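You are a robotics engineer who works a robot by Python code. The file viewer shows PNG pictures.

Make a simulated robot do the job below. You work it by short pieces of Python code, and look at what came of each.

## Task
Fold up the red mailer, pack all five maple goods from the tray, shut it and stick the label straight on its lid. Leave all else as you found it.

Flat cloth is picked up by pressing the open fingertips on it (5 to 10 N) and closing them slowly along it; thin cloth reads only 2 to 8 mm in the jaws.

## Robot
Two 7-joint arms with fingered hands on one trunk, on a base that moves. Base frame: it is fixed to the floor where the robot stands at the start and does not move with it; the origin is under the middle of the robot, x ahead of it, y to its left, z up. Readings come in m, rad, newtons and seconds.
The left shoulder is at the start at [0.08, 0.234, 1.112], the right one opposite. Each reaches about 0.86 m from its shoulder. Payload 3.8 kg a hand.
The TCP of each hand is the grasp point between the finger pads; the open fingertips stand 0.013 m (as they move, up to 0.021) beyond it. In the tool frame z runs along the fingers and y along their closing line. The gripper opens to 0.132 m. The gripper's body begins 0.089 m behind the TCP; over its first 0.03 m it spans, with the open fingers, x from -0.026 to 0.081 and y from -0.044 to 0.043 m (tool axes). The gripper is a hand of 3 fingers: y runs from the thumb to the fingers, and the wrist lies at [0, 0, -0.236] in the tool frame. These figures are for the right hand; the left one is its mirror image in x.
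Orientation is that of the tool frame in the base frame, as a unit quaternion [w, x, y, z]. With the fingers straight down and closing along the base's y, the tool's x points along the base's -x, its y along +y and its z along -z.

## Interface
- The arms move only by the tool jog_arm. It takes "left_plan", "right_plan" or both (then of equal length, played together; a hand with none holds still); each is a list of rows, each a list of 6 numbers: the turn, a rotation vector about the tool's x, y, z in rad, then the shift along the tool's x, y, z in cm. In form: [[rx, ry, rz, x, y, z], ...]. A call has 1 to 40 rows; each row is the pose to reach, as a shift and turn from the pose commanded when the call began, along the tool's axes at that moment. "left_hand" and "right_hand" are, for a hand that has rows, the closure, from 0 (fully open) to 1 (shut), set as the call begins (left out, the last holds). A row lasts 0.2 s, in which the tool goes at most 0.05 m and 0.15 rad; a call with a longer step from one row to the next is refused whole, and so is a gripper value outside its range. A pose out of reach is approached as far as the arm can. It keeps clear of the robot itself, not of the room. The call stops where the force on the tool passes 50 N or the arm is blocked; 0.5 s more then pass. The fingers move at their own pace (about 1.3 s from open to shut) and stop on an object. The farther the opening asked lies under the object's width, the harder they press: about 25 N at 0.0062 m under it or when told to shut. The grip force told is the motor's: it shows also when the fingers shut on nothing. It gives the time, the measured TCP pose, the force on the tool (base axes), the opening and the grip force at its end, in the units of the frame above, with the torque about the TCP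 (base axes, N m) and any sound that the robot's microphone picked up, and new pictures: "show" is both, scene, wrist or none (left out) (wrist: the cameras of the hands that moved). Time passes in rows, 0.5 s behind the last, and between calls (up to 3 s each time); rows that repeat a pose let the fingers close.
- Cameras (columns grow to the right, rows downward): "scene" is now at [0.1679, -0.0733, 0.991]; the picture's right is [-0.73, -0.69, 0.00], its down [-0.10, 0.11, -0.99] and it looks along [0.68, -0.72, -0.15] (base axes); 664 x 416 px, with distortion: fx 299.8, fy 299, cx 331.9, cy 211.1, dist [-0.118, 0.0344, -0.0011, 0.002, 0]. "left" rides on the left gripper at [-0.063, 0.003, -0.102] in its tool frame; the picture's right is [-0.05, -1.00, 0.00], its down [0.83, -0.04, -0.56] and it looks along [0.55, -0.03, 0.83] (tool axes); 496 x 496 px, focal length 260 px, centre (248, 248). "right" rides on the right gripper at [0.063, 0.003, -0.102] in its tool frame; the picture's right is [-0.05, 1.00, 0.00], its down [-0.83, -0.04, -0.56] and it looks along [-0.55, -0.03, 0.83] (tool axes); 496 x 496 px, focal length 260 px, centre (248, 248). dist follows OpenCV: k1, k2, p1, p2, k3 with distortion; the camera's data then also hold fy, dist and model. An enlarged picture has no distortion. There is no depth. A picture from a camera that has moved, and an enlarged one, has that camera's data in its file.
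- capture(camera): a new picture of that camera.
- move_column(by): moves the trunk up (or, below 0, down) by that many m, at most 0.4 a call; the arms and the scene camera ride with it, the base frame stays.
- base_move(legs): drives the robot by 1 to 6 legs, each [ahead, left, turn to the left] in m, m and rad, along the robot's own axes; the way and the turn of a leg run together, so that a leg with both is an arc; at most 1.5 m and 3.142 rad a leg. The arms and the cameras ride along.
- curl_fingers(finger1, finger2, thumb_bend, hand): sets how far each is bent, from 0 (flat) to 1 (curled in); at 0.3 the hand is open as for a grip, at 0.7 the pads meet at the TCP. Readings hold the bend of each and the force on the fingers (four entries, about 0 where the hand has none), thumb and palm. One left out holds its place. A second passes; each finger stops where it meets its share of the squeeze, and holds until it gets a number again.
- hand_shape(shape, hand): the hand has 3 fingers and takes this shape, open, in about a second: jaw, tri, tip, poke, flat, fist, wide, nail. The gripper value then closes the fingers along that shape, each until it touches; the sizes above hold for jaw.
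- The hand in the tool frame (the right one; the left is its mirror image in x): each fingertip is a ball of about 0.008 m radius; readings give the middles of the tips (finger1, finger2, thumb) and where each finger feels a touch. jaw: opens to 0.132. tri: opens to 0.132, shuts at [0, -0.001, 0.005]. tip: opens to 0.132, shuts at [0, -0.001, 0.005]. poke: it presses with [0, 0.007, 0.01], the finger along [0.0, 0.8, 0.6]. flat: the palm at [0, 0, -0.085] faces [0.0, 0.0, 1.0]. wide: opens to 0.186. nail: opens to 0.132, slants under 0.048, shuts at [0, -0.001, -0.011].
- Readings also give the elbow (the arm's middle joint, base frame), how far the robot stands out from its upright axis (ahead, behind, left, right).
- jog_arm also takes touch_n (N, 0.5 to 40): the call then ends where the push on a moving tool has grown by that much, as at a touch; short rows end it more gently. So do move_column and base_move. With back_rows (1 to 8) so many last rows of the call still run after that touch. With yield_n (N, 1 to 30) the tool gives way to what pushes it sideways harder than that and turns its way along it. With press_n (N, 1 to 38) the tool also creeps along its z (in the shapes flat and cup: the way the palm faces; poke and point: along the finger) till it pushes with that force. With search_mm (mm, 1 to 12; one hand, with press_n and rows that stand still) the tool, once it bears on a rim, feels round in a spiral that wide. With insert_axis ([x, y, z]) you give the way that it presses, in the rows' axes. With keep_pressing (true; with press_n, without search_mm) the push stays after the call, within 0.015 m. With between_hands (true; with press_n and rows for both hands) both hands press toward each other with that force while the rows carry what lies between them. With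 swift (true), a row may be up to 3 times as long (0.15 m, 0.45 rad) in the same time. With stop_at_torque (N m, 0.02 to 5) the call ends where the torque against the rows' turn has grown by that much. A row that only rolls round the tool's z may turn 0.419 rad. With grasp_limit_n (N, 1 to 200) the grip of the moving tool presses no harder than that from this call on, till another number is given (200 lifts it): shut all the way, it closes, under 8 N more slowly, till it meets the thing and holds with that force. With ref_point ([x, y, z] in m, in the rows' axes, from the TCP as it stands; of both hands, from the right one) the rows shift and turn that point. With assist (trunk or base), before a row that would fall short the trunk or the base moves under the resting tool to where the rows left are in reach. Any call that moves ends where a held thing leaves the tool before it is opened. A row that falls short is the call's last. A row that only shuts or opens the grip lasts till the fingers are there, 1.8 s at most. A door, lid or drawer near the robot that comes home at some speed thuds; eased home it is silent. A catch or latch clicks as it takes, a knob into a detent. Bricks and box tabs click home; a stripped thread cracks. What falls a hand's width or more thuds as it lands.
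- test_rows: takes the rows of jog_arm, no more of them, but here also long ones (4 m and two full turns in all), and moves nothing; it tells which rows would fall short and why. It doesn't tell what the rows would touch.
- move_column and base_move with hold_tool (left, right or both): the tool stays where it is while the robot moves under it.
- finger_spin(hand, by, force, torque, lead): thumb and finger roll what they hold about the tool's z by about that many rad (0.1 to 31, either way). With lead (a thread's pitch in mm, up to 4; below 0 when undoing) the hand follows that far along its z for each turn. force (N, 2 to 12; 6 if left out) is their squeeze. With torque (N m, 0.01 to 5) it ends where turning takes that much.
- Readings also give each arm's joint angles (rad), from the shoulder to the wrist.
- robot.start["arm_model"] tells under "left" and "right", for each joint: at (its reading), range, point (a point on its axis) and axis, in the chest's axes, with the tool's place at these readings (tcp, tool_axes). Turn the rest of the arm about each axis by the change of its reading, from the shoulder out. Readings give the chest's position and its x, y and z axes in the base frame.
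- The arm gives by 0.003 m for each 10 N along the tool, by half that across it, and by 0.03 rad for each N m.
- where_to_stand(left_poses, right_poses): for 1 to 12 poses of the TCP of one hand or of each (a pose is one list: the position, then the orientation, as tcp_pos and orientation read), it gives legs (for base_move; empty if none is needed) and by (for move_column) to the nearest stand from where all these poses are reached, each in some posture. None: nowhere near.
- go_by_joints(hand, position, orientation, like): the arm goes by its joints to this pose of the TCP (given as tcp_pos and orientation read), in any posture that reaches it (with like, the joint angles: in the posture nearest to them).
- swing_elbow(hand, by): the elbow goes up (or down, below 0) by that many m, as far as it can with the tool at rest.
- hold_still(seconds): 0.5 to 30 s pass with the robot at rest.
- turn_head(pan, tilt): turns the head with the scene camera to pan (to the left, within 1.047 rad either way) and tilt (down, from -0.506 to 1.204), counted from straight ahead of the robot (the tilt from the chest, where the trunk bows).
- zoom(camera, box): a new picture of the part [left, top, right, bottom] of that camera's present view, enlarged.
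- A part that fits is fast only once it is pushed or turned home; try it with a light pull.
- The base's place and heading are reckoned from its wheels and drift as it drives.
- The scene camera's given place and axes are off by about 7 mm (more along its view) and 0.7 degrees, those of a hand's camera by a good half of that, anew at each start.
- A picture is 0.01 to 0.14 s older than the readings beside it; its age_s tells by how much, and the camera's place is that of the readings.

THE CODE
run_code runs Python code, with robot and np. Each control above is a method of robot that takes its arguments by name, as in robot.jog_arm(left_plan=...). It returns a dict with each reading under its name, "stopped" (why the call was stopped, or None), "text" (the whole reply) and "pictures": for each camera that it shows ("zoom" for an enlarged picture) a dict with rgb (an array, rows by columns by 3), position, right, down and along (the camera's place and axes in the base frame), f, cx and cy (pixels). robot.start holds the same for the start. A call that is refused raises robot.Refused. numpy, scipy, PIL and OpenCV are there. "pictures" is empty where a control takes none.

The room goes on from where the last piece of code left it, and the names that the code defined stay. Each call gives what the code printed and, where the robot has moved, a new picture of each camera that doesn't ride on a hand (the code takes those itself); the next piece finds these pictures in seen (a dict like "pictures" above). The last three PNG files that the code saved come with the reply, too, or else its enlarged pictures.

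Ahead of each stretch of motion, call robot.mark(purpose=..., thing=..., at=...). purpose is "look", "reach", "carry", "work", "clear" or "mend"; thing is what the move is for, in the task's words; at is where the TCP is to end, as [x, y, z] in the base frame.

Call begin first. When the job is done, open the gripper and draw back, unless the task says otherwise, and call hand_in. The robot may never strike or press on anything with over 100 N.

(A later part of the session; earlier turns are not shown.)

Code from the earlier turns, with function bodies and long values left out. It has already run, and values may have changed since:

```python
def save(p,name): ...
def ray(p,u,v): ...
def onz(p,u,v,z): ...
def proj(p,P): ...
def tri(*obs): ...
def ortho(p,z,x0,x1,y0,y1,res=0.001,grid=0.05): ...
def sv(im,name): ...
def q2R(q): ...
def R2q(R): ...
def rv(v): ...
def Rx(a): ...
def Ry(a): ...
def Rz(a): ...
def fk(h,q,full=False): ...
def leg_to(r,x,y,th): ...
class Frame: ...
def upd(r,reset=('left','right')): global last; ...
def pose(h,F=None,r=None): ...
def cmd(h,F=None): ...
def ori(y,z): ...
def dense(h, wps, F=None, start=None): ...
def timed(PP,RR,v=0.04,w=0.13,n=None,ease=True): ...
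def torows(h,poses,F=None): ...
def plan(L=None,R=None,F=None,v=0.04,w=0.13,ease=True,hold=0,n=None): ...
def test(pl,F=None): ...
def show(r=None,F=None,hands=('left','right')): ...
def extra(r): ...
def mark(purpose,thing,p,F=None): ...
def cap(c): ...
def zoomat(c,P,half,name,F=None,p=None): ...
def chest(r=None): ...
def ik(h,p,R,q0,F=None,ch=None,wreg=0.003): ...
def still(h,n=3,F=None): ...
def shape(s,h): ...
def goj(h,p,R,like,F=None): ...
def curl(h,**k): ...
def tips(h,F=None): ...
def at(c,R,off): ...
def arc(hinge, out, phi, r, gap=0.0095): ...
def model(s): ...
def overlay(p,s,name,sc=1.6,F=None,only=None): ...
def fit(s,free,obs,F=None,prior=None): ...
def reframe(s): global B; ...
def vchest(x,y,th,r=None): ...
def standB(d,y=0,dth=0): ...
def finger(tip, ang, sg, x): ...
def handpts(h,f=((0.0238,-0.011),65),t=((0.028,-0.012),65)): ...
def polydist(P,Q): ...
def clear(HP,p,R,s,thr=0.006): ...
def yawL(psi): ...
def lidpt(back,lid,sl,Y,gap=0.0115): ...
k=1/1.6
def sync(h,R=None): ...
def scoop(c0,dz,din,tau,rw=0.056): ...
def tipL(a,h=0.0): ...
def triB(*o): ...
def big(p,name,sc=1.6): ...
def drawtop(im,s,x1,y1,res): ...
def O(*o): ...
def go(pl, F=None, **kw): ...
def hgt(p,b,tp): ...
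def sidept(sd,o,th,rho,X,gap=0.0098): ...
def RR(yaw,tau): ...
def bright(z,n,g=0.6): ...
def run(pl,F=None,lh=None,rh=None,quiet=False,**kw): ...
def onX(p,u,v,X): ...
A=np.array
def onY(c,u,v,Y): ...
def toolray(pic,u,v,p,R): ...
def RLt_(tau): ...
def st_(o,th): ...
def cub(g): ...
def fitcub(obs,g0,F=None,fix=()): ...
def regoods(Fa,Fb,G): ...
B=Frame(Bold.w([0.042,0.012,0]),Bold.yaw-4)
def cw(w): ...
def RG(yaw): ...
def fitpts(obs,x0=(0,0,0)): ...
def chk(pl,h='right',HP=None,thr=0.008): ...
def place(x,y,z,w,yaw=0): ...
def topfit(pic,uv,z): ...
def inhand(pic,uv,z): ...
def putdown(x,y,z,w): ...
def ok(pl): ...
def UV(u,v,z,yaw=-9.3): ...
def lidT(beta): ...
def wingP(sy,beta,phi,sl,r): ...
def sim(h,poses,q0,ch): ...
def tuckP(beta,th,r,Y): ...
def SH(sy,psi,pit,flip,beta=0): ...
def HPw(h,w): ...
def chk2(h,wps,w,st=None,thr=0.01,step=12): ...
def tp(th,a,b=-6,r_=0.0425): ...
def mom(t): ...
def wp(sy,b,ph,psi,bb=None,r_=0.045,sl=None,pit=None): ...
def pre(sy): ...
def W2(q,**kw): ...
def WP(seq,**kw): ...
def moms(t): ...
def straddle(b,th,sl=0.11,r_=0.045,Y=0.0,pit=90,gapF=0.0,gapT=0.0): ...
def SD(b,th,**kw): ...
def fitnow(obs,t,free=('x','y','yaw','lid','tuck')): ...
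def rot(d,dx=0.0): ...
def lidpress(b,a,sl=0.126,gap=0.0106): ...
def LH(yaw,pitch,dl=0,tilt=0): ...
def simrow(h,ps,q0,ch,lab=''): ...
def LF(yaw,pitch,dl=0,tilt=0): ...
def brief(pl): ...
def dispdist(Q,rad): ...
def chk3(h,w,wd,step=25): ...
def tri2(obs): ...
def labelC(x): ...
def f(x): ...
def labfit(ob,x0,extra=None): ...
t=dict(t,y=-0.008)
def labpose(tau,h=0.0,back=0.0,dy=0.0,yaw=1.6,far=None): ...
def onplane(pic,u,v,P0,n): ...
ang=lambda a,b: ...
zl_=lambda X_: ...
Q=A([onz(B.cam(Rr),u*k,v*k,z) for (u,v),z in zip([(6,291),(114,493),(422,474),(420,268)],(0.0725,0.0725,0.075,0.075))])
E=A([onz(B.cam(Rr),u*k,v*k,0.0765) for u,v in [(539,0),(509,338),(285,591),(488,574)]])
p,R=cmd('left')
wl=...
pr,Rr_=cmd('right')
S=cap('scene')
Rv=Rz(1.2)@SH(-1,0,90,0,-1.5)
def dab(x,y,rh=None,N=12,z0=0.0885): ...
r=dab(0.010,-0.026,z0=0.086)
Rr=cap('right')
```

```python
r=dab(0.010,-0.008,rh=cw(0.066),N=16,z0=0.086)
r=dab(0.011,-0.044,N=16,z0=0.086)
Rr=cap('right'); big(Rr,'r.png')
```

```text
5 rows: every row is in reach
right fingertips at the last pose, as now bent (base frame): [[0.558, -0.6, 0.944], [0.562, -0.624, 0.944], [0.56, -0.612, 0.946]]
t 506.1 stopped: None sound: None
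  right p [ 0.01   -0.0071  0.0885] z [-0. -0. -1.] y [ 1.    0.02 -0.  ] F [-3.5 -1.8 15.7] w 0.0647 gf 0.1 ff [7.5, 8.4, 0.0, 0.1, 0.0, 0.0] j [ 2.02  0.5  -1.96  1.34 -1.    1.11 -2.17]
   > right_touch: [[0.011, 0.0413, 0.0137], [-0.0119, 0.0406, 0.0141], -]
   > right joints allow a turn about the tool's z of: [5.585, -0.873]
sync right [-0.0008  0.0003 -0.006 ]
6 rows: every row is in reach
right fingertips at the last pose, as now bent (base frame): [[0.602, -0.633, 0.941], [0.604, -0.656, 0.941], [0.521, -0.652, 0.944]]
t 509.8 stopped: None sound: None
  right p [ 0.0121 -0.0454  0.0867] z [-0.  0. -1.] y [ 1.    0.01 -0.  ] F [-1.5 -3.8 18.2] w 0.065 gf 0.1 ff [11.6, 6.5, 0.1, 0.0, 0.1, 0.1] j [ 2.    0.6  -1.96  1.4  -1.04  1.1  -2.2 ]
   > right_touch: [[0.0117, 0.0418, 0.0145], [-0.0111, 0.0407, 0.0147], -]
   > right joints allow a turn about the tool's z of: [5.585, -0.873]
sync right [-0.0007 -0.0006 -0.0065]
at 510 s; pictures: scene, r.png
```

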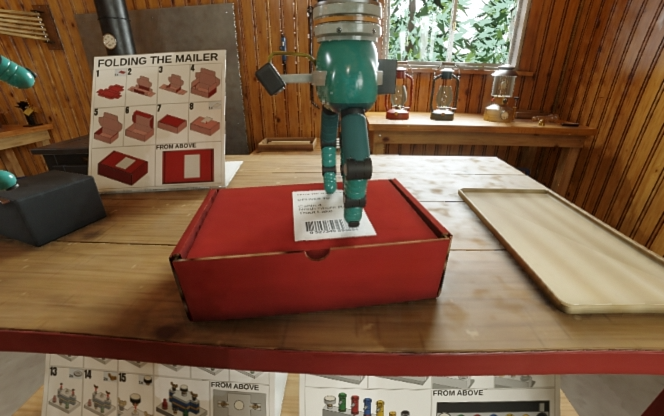

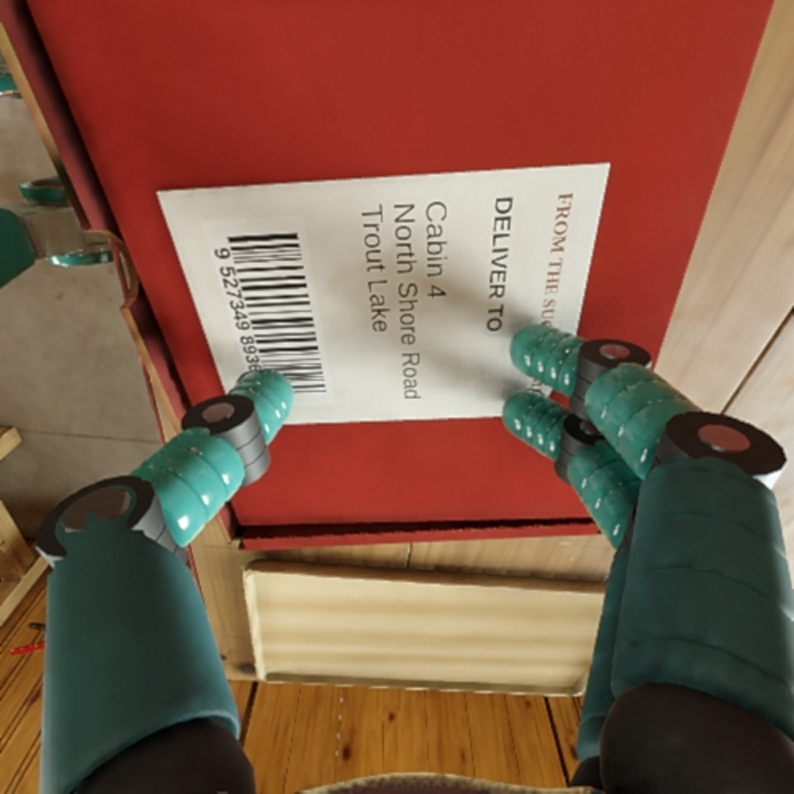

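```python
r=dab(-0.073,-0.045,N=12,z0=0.0855)
r=dab(-0.074,-0.009,N=12,z0=0.0855)
Rr=cap('right'); big(Rr,'r.png')
```

```text
9 rows: every row is in reach
right fingertips at the last pose, as now bent (base frame): [[0.518, -0.639, 0.941], [0.52, -0.663, 0.941], [0.438, -0.659, 0.943]]
t 514.1 stopped: None sound: None
  right p [-0.0715 -0.0446  0.0855] z [-0.01 -0.   -1.  ] y [ 1.    0.01 -0.01] F [-1.7 -3.1 11.8] w 0.0656 gf 0.1 ff [6.6, 5.6, 0.1, 0.0, 0.0, 0.0] j [ 2.12  0.7  -2.    1.8  -1.12  0.97 -1.93]
   > right_touch: [[0.0133, 0.0414, 0.0141], [-0.0098, 0.0422, 0.0138], -]
   > right joints allow a turn about the tool's z of: [5.411, -1.047]
sync right [-0.0004  0.0015 -0.0053]
6 rows: every row is in reach
right fingertips at the last pose, as now bent (base frame): [[0.515, -0.604, 0.941], [0.518, -0.628, 0.941], [0.434, -0.624, 0.943]]
t 517.4 stopped: None sound: None
  right p [-0.0735 -0.0086  0.0853] z [-0.01 -0.   -1.  ] y [ 1.    0.02 -0.01] F [-1.4 -0.8 11.7] w 0.0656 gf 0.0 ff [6.5, 5.6, 0.0, 0.1, 0.1, 0.1] j [ 2.11  0.61 -1.96  1.73 -1.11  0.99 -1.89]
   > right_touch: [[0.0113, 0.0404, 0.0138], [-0.0124, 0.0418, 0.0142], -]
   > right joints allow a turn about the tool's z of: [5.585, -1.222]
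sync right [-0.0001  0.0009 -0.0051]
at 517 s; pictures: scene, r.png
```

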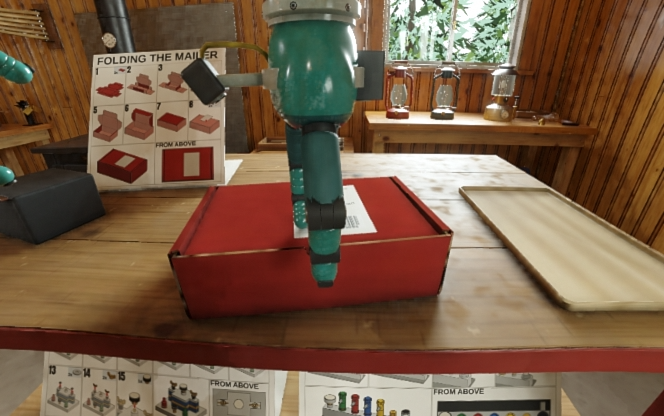

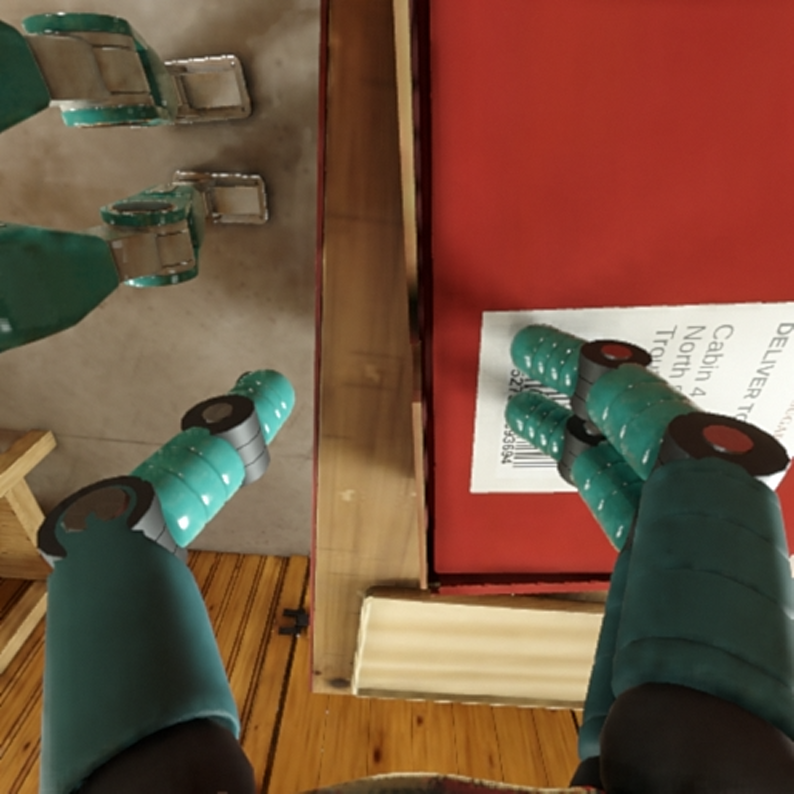

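```python
p,R=cmd('right')
wR=[(A([p[0],p[1],0.125]),R),(A([-0.07,-0.10,0.20]),SH(-1,5,78,0,3)),(A([-0.07,-0.24,0.23]),SH(-1,12,62,0,6))]
mark('clear','red mailer',wR[-1][0])
r=run(ok(plan(R=wR[:1],v=0.03)))
r=run(ok(plan(R=wR[1:])),rh=cw(0.11))
S=cap('scene'); big(S,'s.png')
z1=zoomat('scene',A([0.0,-0.01,0.05]),170,'z1.png')
Rr=cap('right'); big(Rr,'r.png')
```

```text
3 rows: every row is in reach
right fingertips at the last pose, as now bent (base frame): [[0.514, -0.603, 0.98], [0.518, -0.627, 0.98], [0.434, -0.623, 0.982]]
t 519.2 stopped: None sound: None
  right p [-0.0735 -0.008   0.1261] z [-0.03 -0.   -1.  ] y [ 1.    0.02 -0.03] F [-1.7 -0.1 -0.4] w 0.0662 gf 0.1 ff [0.1, 0.1, 0.0, 0.0, 0.0, 0.0] j [ 2.15  0.65 -1.9   1.72 -1.04  1.09 -1.93]
   > right joints allow a turn about the tool's z of: [5.585, -1.222]
8 rows: every row is in reach
right fingertips at the last pose, as now bent (base frame): [[0.539, -0.843, 1.097], [0.539, -0.863, 1.084], [0.457, -0.842, 1.083]]
t 521.4 stopped: None sound: None
  right p [-0.069  -0.2381  0.2306] z [ 0.18  0.46 -0.87] y [ 0.97 -0.2   0.1 ] F [ 0.3 -0.5 -1.3] w 0.1081 gf 0.1 ff [0.1, 0.0, 0.1, 0.0, 0.1, 0.1] j [ 2.1   1.66 -1.88  1.99 -0.9   1.01 -2.44]
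   > right joints allow a turn about the tool's z of: [5.585, -0.524]
at 521 s; pictures: scene, s.png, z1.png, r.png
```

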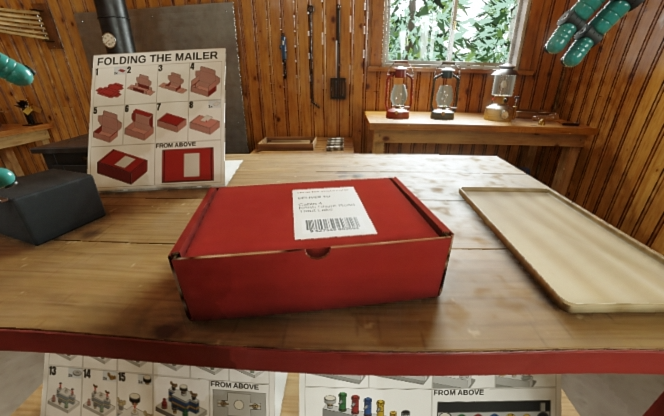

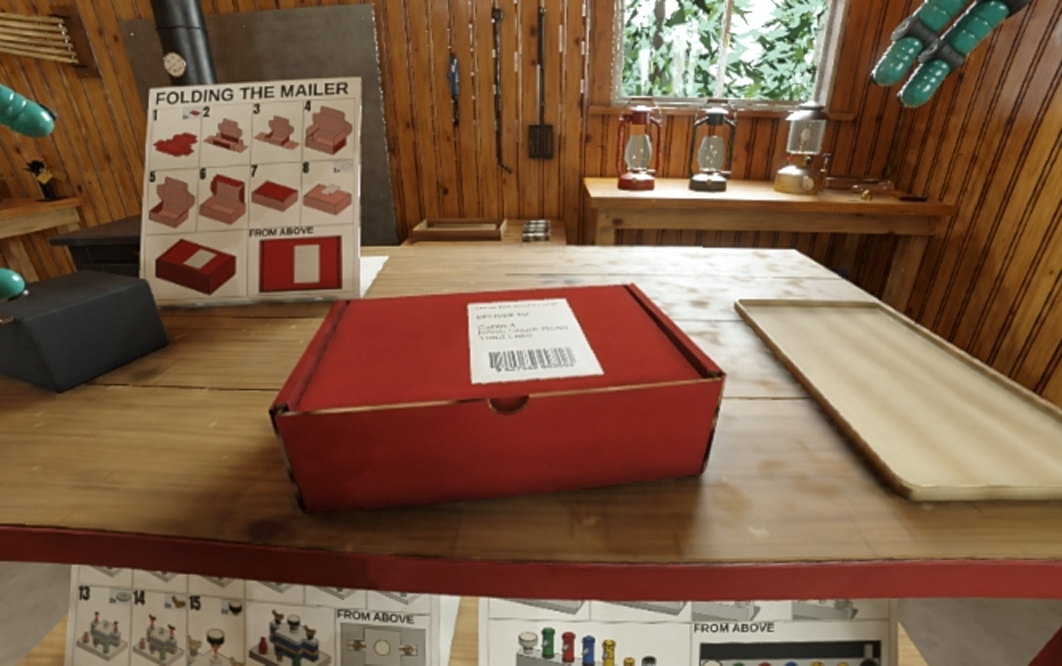

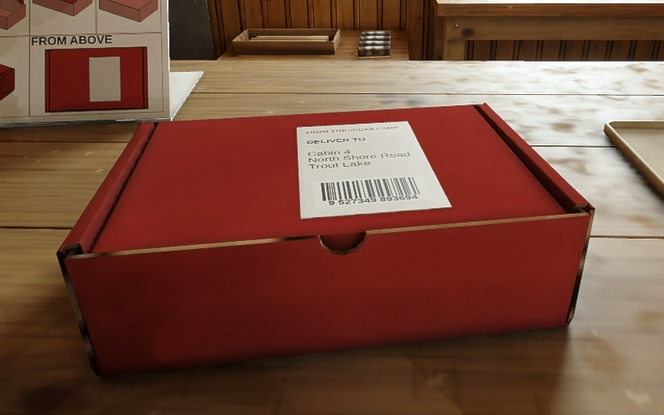

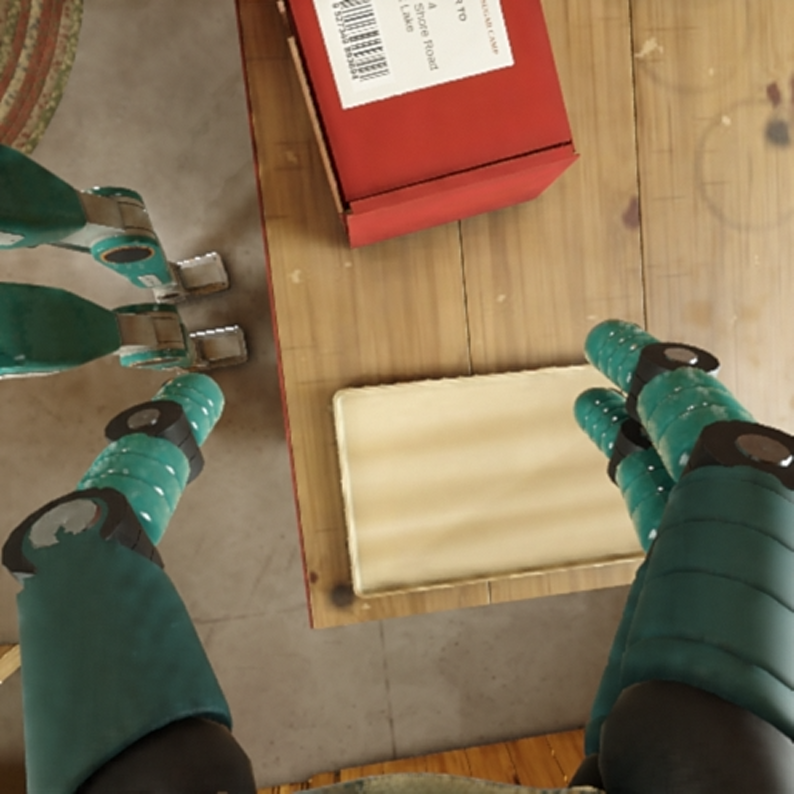

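```python
z2=zoomat('scene',A([0.0,-0.01,0.05]),170,'z2.png')
Rr=cap('right')
Q=A([onz(B.cam(Rr),u*k,v*k,z) for (u,v),z in zip([(343,109),(514,65),(350,212),(572,148)],(0.0725,0.075,0.0765,0.0765))]); print('label edge',ang(Q[0],Q[1]),'wall',ang(Q[2],Q[3]))
print(np.abs(z2['rgb'].astype(int)-z1['rgb'].astype(int)).mean())
za=zoomat('scene',A([-0.06,0.1,0.075]),45,'za.png'); zb=zoomat('scene',A([-0.06,-0.12,0.075]),45,'zb.png')
```

```text
label edge 0.8 wall 2.5
0.8121606909565975
at 521 s; pictures: z2.png, za.png, zb.png
```

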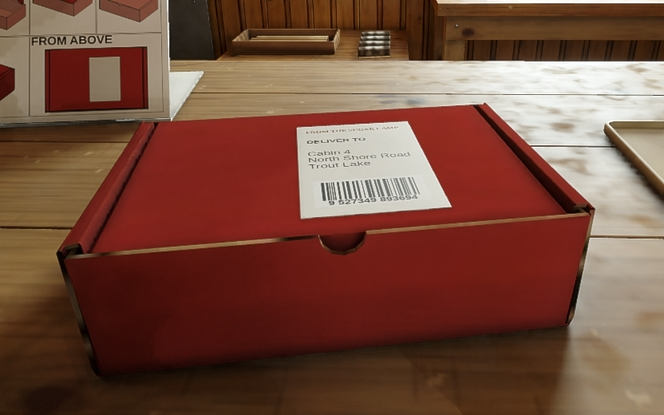

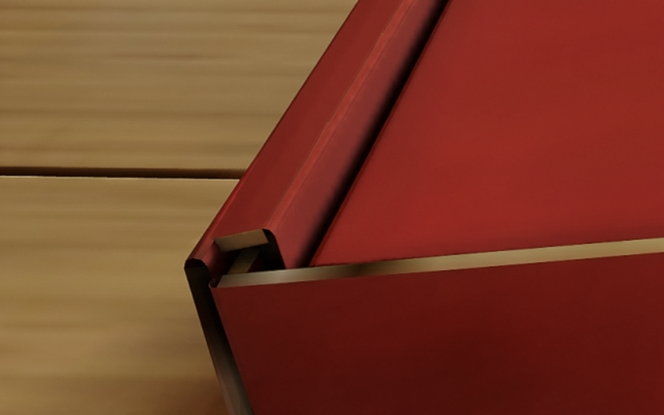

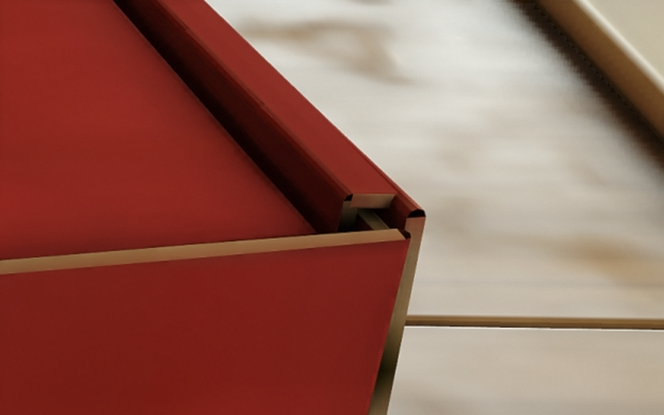

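Request:
hand_in()

```text
Handed in.
```

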